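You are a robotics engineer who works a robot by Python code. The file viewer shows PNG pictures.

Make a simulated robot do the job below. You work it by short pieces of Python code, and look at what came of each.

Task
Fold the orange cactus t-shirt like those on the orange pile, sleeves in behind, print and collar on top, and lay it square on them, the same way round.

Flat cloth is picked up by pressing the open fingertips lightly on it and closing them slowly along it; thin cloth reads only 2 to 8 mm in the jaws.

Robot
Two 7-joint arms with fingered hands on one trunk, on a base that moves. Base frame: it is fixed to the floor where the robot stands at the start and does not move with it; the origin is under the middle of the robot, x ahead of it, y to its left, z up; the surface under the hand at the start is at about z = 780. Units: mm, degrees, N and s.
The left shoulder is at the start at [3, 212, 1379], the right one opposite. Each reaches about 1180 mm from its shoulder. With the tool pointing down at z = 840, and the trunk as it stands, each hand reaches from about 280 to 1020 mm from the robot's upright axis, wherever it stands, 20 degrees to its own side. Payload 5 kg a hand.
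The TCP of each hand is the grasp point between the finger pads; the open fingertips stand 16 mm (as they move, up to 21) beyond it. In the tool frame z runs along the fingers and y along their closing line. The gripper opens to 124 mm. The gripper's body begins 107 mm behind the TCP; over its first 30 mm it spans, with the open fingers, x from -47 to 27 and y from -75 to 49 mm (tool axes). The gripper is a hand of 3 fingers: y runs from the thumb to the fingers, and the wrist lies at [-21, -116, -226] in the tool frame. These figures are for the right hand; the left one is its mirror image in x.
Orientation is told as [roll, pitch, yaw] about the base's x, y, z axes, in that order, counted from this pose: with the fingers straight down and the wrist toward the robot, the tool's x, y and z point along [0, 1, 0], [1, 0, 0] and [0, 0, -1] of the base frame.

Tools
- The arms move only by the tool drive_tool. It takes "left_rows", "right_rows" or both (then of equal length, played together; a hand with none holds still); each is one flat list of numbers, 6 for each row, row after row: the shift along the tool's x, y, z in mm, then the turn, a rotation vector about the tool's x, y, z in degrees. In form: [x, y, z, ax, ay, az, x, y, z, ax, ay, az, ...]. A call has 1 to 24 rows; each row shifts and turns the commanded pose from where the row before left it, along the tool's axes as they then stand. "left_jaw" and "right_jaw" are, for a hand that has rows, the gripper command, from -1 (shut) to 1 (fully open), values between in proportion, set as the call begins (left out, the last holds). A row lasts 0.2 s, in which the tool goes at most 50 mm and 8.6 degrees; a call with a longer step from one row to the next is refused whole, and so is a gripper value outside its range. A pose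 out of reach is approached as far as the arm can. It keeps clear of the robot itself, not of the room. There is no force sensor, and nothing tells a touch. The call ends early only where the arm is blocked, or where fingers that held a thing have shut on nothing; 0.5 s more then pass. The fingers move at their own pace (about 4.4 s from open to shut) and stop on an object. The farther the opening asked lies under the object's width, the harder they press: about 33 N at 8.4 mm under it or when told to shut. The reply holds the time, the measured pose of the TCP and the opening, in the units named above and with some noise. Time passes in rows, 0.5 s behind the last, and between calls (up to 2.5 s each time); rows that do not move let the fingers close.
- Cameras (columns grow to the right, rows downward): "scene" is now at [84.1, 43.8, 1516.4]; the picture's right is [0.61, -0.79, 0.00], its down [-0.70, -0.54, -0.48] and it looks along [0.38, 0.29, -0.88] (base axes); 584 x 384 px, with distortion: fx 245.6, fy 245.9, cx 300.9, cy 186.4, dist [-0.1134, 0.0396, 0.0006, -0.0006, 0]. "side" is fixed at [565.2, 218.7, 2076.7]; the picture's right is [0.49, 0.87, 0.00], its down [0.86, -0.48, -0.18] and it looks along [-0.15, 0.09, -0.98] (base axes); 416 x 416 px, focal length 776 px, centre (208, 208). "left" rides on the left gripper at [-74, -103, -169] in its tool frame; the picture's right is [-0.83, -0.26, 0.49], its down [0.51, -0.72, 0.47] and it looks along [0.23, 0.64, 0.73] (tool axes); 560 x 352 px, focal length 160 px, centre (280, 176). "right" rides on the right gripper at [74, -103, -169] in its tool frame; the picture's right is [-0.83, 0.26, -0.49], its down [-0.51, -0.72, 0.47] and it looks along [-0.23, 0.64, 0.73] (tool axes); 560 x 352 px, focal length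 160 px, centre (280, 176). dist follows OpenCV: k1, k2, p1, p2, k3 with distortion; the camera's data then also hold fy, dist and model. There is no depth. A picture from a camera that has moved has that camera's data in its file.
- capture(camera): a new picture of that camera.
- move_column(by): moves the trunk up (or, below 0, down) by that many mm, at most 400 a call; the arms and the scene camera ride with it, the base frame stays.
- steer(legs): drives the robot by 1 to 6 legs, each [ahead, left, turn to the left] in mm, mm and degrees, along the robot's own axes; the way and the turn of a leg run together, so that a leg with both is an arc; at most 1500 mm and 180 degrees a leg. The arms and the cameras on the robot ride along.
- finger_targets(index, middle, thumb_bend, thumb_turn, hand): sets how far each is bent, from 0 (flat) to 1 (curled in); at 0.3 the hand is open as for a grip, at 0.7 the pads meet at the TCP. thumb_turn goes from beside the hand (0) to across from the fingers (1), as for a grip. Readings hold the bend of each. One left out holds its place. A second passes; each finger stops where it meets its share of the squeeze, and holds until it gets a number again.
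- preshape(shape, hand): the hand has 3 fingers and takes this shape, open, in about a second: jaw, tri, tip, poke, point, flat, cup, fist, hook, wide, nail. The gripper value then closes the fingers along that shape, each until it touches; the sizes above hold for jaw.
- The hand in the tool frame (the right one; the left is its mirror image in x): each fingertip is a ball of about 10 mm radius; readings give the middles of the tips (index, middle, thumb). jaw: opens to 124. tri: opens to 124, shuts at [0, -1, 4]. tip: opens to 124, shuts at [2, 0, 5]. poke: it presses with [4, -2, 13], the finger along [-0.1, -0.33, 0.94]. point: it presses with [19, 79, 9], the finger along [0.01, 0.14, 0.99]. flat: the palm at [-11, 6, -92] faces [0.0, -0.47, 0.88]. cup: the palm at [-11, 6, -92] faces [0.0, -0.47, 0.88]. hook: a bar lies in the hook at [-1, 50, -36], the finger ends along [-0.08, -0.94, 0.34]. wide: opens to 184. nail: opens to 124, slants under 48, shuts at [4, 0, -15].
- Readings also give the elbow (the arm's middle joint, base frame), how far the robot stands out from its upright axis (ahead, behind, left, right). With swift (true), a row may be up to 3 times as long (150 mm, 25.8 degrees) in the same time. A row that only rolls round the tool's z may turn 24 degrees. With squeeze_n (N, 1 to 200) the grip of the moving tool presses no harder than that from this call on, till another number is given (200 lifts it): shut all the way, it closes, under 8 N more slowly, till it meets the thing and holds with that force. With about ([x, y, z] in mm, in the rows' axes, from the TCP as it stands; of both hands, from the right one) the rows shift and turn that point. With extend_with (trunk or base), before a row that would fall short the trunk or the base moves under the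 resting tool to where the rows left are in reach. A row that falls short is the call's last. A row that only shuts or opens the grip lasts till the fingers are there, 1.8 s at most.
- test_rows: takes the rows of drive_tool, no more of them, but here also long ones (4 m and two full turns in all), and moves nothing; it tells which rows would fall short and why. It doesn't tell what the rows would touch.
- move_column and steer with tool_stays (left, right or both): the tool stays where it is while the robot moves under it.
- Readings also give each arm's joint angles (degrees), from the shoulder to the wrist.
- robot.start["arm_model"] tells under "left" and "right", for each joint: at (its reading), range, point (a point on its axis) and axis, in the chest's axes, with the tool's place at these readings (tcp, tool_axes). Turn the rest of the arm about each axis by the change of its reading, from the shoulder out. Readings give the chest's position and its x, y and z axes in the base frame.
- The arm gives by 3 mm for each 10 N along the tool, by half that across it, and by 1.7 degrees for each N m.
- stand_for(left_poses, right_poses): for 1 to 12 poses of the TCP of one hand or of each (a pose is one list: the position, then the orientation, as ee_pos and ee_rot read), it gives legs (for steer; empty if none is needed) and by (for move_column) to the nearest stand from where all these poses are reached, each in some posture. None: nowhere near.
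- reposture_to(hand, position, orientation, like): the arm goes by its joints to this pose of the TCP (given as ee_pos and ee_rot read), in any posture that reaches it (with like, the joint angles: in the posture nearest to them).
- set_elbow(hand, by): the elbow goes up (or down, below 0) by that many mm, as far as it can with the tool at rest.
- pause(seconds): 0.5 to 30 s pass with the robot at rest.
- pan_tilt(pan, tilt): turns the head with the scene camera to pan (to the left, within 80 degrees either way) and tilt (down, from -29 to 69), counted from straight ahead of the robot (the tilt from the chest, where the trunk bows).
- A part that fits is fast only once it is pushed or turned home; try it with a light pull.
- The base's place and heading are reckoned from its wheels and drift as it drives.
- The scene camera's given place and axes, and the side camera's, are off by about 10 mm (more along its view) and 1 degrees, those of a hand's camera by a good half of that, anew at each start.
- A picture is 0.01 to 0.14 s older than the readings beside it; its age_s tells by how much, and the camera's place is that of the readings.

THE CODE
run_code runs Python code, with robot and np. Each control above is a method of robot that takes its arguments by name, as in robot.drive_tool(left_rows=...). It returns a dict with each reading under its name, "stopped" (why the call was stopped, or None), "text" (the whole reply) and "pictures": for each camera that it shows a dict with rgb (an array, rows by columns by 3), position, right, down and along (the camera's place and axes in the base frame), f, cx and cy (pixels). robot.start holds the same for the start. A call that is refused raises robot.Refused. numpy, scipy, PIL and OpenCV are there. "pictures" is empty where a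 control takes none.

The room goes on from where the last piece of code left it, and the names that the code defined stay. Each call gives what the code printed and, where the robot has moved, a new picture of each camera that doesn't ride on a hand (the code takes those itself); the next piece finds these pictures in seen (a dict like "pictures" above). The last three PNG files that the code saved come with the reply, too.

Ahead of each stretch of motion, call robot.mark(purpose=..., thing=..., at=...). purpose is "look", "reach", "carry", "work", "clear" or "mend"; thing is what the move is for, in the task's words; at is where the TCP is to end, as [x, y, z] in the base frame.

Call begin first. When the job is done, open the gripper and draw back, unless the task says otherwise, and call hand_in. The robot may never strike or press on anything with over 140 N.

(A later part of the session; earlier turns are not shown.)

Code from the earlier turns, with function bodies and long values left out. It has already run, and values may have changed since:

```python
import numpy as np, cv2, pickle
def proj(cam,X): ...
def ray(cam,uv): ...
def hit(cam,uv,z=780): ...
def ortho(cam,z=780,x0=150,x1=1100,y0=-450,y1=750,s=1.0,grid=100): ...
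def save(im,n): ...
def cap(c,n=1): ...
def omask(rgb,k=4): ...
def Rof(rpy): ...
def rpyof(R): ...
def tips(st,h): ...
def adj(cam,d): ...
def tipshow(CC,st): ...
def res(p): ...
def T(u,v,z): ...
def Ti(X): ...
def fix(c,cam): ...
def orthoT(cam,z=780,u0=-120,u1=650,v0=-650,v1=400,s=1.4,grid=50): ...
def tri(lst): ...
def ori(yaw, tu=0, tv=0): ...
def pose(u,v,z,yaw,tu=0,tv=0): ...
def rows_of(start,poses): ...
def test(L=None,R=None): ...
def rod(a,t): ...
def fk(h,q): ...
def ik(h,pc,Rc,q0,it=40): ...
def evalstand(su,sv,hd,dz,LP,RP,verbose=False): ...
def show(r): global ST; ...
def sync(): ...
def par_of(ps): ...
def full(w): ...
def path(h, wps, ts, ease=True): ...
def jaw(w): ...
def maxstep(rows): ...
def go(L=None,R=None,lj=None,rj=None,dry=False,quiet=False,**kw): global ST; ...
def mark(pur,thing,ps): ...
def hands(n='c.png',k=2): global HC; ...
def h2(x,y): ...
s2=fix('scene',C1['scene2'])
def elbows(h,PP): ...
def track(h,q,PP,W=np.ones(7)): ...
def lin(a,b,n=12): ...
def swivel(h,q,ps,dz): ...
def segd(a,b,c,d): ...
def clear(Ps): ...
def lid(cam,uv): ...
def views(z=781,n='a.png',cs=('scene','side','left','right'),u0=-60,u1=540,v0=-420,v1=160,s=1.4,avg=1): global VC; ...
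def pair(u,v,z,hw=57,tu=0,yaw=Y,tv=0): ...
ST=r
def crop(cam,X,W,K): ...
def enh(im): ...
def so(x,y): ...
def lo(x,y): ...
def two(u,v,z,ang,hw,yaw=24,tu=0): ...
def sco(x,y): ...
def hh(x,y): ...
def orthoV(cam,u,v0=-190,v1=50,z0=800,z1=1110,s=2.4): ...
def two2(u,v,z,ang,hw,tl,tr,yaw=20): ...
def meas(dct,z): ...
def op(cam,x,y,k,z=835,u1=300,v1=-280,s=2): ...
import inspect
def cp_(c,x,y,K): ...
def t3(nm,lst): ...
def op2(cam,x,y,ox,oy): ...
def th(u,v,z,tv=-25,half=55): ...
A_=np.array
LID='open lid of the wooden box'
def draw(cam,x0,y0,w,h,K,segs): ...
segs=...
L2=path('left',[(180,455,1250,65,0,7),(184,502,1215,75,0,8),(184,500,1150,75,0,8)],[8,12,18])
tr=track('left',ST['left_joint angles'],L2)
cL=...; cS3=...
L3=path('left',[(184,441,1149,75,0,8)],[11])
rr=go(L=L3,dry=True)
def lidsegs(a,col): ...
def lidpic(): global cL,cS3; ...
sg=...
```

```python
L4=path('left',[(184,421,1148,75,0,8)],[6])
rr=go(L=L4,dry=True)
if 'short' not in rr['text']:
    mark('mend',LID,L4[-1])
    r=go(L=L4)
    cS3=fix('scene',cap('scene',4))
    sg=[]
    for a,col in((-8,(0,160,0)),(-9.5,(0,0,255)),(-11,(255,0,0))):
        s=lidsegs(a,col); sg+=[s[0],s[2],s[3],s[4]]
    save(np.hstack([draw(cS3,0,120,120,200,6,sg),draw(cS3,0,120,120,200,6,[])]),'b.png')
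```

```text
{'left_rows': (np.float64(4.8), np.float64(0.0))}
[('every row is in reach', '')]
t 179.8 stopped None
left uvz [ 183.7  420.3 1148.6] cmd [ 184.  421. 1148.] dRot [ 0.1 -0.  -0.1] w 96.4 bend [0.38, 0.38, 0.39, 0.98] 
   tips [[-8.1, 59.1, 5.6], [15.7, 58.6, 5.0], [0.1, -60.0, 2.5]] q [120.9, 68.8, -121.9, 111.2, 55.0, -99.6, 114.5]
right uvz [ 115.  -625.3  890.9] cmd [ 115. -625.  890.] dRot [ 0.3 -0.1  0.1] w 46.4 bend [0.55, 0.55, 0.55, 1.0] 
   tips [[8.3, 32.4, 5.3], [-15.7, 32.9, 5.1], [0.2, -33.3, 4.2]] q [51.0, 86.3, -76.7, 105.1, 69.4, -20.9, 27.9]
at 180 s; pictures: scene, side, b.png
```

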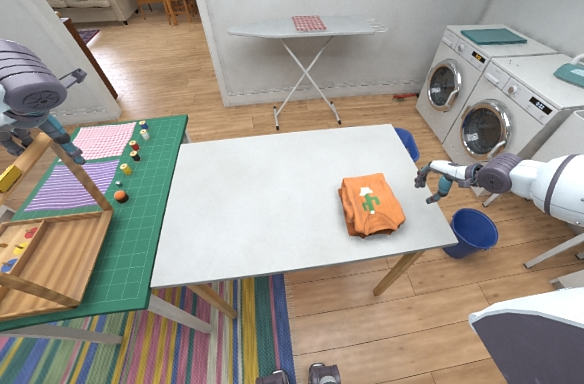

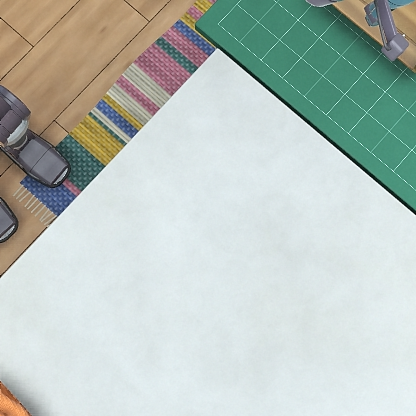

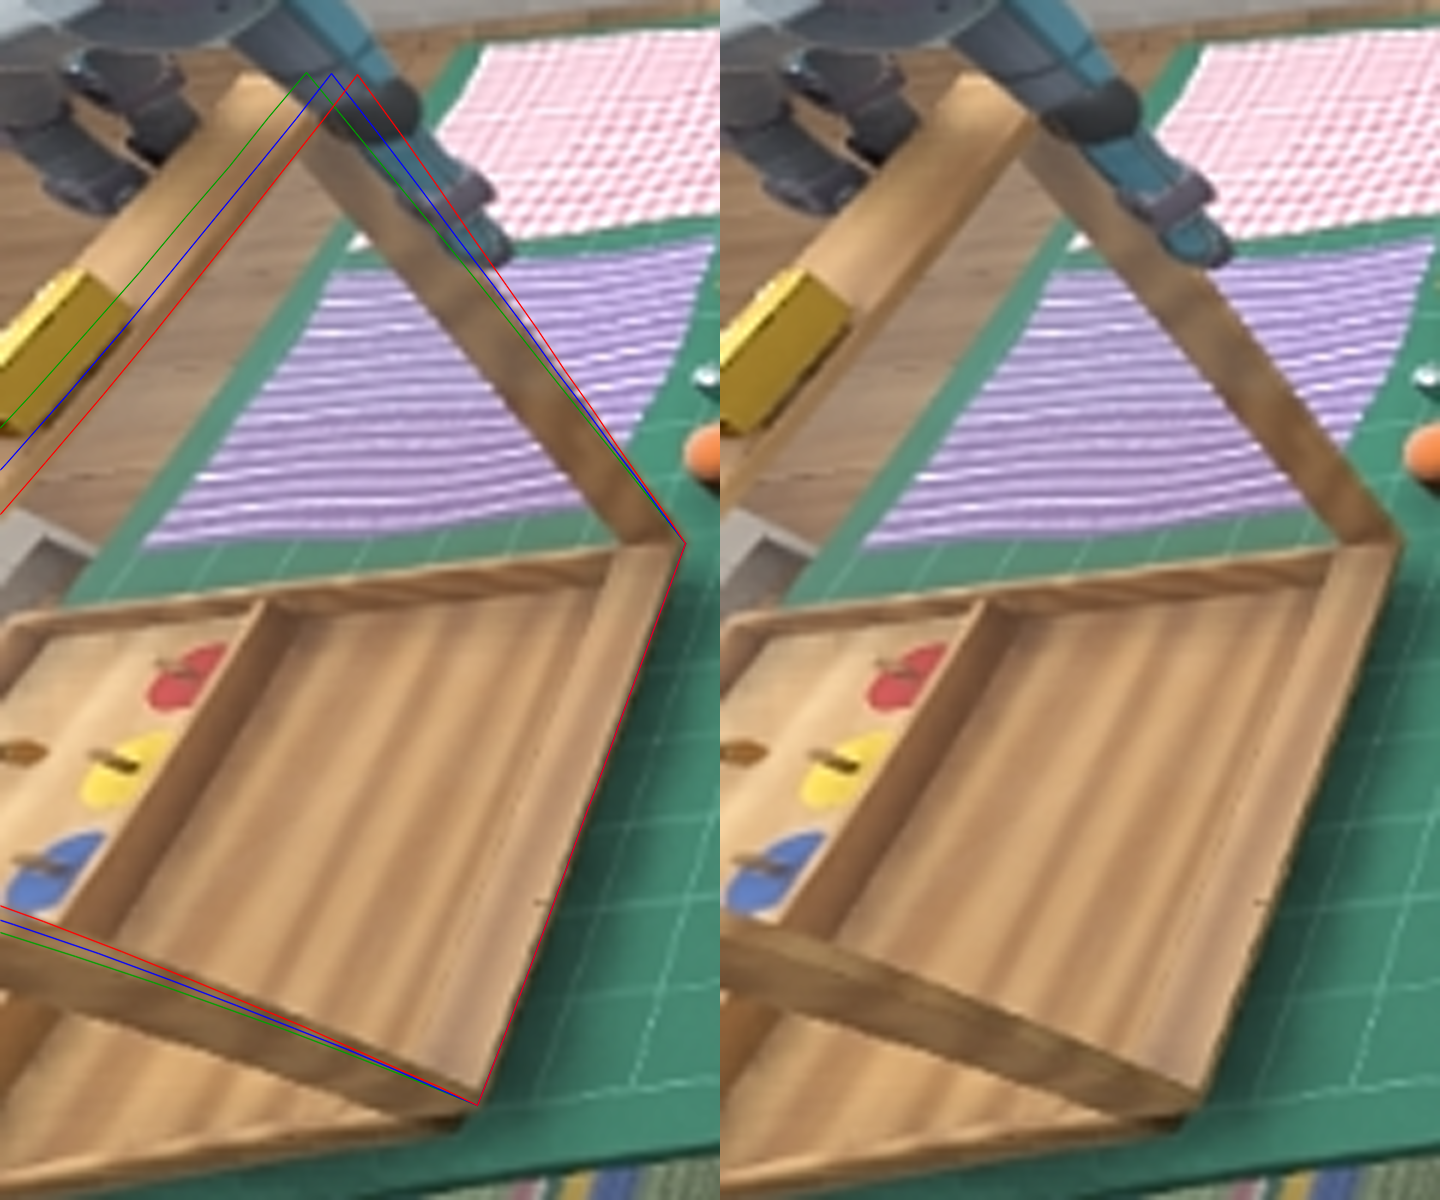

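```python
FR=[(A_([-82,510,808.]),A_([-82,457,1178.])),(A_([-82,457,1178.]),A_([249,457,1178.])),(A_([249,510,808.]),A_([249,457,1178.]))]
L5=path('left',[(184,434,1152,75,0,8),(182,434,1205,72,0,8),(178,405,1250,60,0,7),(140,170,1250,10,0,0)],[3,7,11,22])
R5=path('right',[(80,-625,950,3,0,6),(10,-610,1030,0,0,0)],[10,22])
tr=track('left',ST['left_joint angles'],L5)
for (q,p),ps in list(zip(tr,L5))[1::3]: print(Ti(ps[0]).round(),q.round(),'el',p[3].round(),round(clear(p)))
trr=track('right',ST['right_joint angles'],R5); print(trr[-1][0].round(),trr[0][1][3].round(),trr[-1][1][3].round())
rr=go(L=L5,R=R5,dry=True)
print(rr['text'][:200])
```

```text
[ 184.  431. 1150.] [ 121.   70. -122.  111.   55.  -99.  113.] el [-229.  535. 1442.] 224
[ 183.  434. 1174.] [ 123.   70. -121.  111.   55. -100.  111.] el [-236.  537. 1446.] 238
[ 181.  431. 1219.] [ 127.   72. -120.  112.   56. -101.  104.] el [-249.  541. 1454.] 266
[ 178.  405. 1250.] [ 130.   73. -118.  115.   58.  -99.   95.] el [-260.  544. 1459.] 285
[ 169.  346. 1250.] [ 131.   73. -117.  120.   60.  -93.   88.] el [-265.  546. 1459.] 290
[ 155.  259. 1250.] [ 131.   72. -115.  126.   64.  -85.   80.] el [-257.  542. 1466.] 300
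[ 143.  187. 1250.] [ 130.   70. -113.  130.   68.  -78.   75.] el [-241.  534. 1475.] 308
[ 56. 104. -74. 131.  51. -36.  50.] [-362. -802. 1338.] [-471. -799. 1443.]
{'left_rows': (np.float64(30.0), np.float64(6.2)), 'right_rows': (np.float64(12.0), np.float64(0.7))}
[('every row is in reach', '')]
every row is in reach
left fingertips at the last pose, as now bent (base frame): [[385.0, 433.0, 1246.0], [374.0, 454.0, 1246.0], [277.0, 383.0, 1248.0]]
right fingertips at the last pose, as now ben
at 180 s; pictures: scene, side
```

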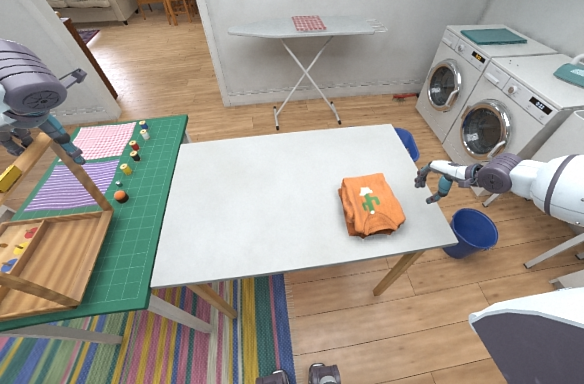

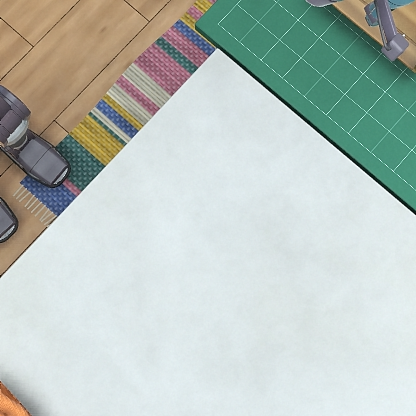

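```python
R5=path('right',[(100,-628,950,3,0,6),(65,-630,1020,0,0,0)],[10,22])
rr=go(L=L5,R=R5,dry=True)
if 'short' not in rr['text']:
    mark('clear',LID,L5[-1])
    r=go(L=L5,R=R5,lj=124,rj=124)
    cS3=fix('scene',cap('scene',6)); cR_=fix('right',cap('right',4)); cL=fix('left',cap('left',4))
    sg=[]
    for a,col in((-9.5,(0,0,255)),):
        s=lidsegs(a,col); sg+=[s[0],s[2],s[3],s[4]]
    pile=[((22,-359,811),(247,-359,811),(0,0,255)),((247,-359,811),(247,-542,811),(0,0,255)),((247,-542,811),(22,-542,811),(0,0,255)),((22,-542,811),(22,-359,811),(0,0,255))]
    save(np.hstack([draw(cS3,0,120,120,200,4,sg),draw(cS3,320,155,100,100,8,pile)]),'b.png')
    hands()
    views(z=835,u0=-40,u1=300,v0=-620,v1=-280,s=2,avg=3,cs=('scene','right'))
```

```text
{'left_rows': (np.float64(30.0), np.float64(6.2)), 'right_rows': (np.float64(8.7), np.float64(0.7))}
[('every row is in reach', '')]
t 184.4 stopped None
left uvz [ 140.8  169.  1251.4] cmd [ 140.  170. 1250.] dRot [ 0.2 -0.1  0. ] w 117.6 bend [0.32, 0.3, 0.34, 0.97] 
   tips [[-7.8, 66.2, 5.4], [15.5, 71.7, 4.7], [-0.4, -71.8, 1.6]] q [128.6, 68.5, -112.2, 130.0, 68.2, -76.8, 73.7]
right uvz [  64.7 -630.4 1020.9] cmd [  65. -630. 1020.] dRot [-0.   0.1  0.1] w 117.2 bend [0.3, 0.3, 0.34, 0.97] 
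   tips [[9.2, 70.2, 4.1], [-15.7, 72.2, 5.3], [0.5, -73.6, 2.4]] q [58.6, 97.9, -73.8, 122.5, 56.5, -38.3, 42.6]
at 198 s; pictures: scene, side, b.png, c.png, a.png
```

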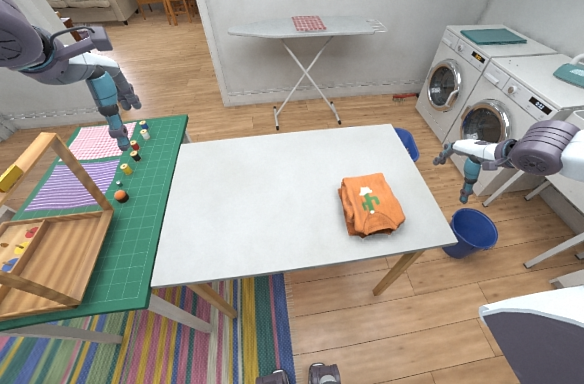

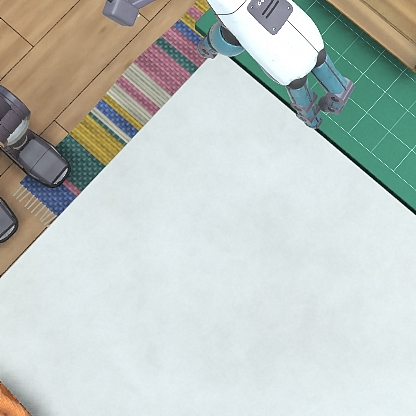

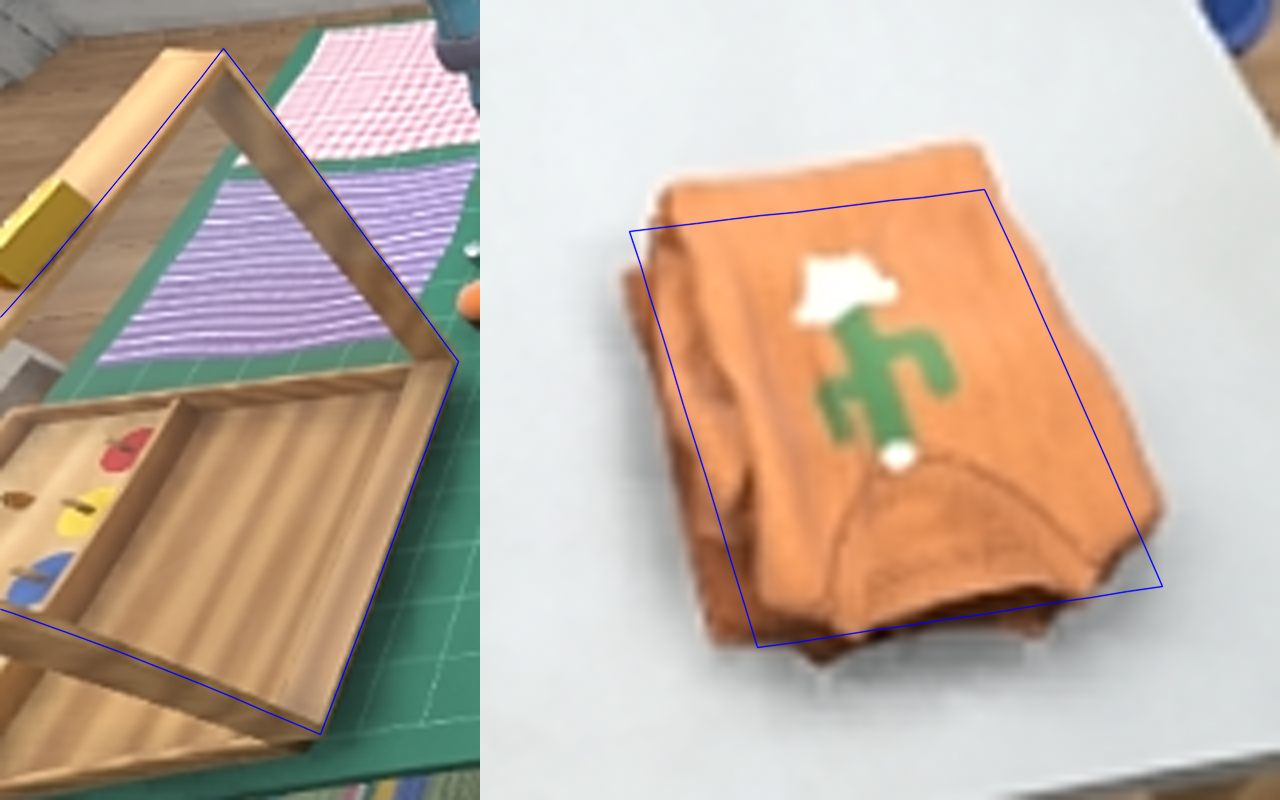

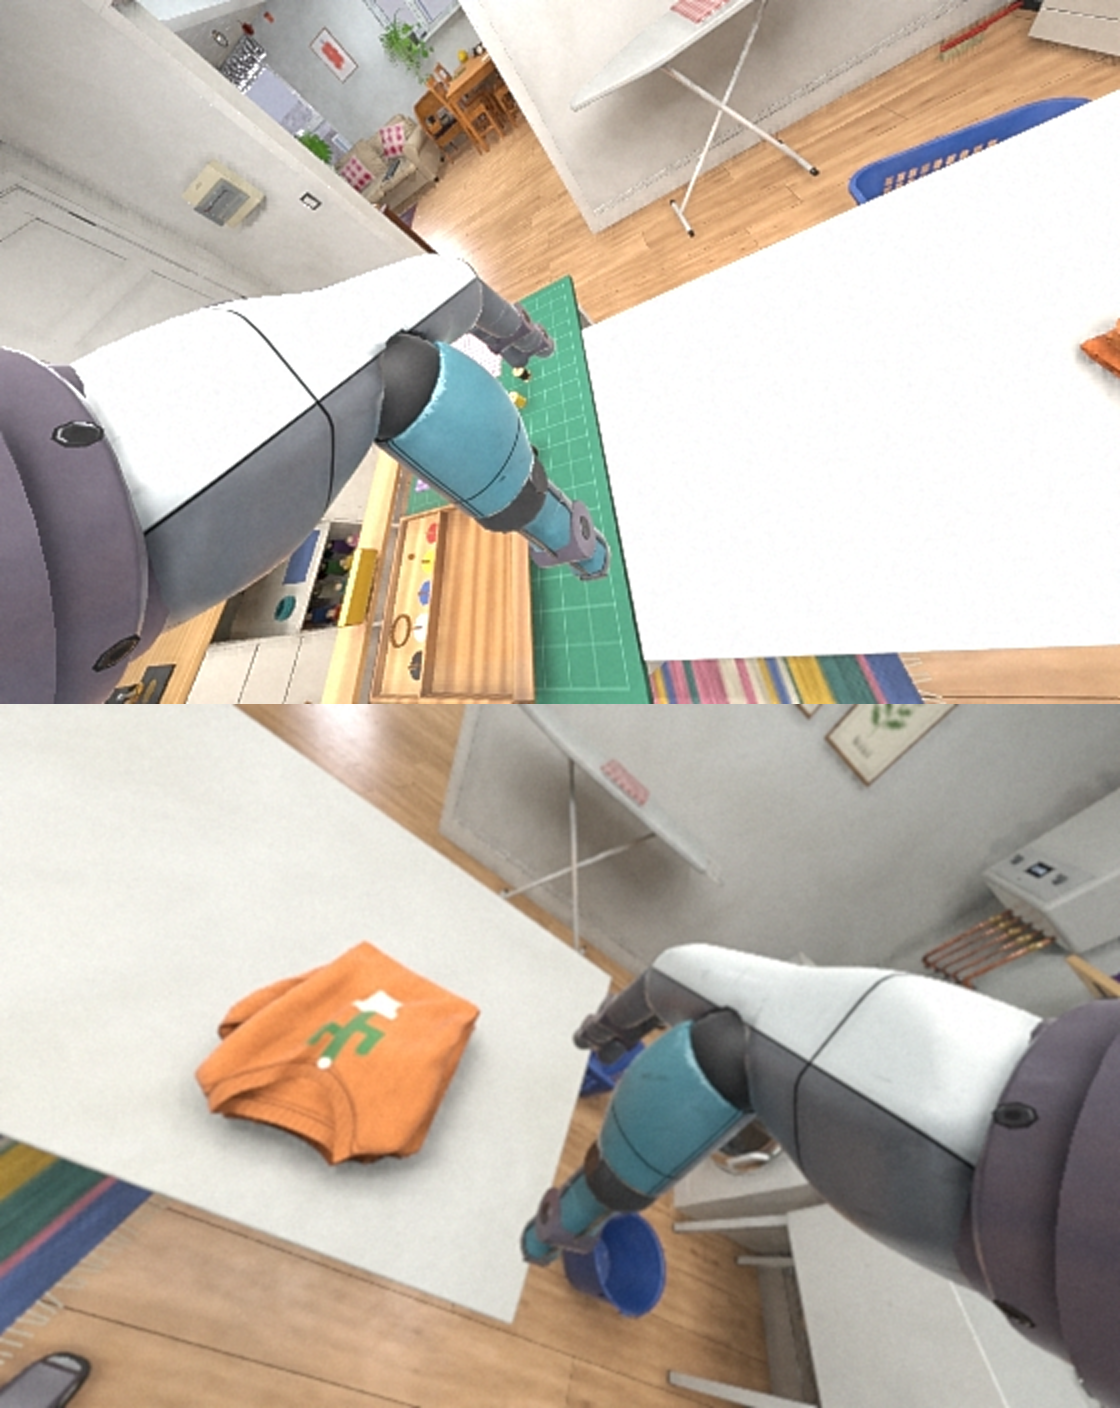

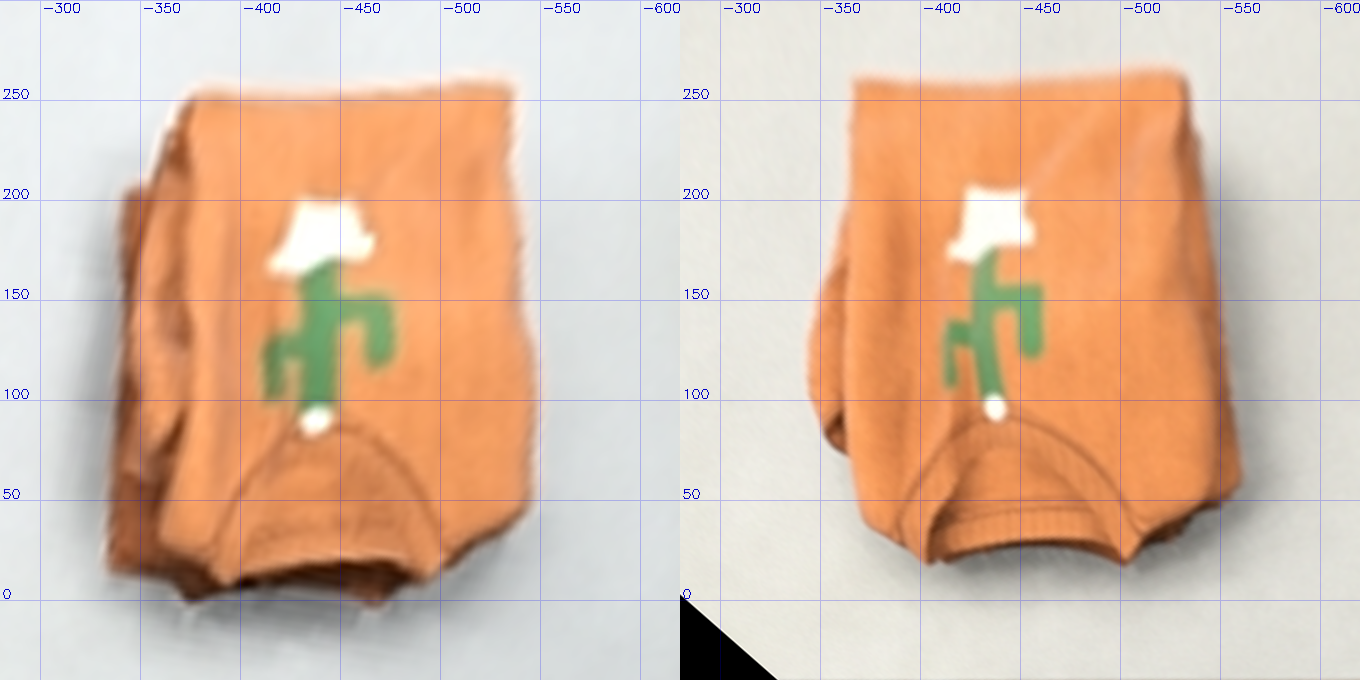

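Request:
hand_in()

```text
Handed in.
```

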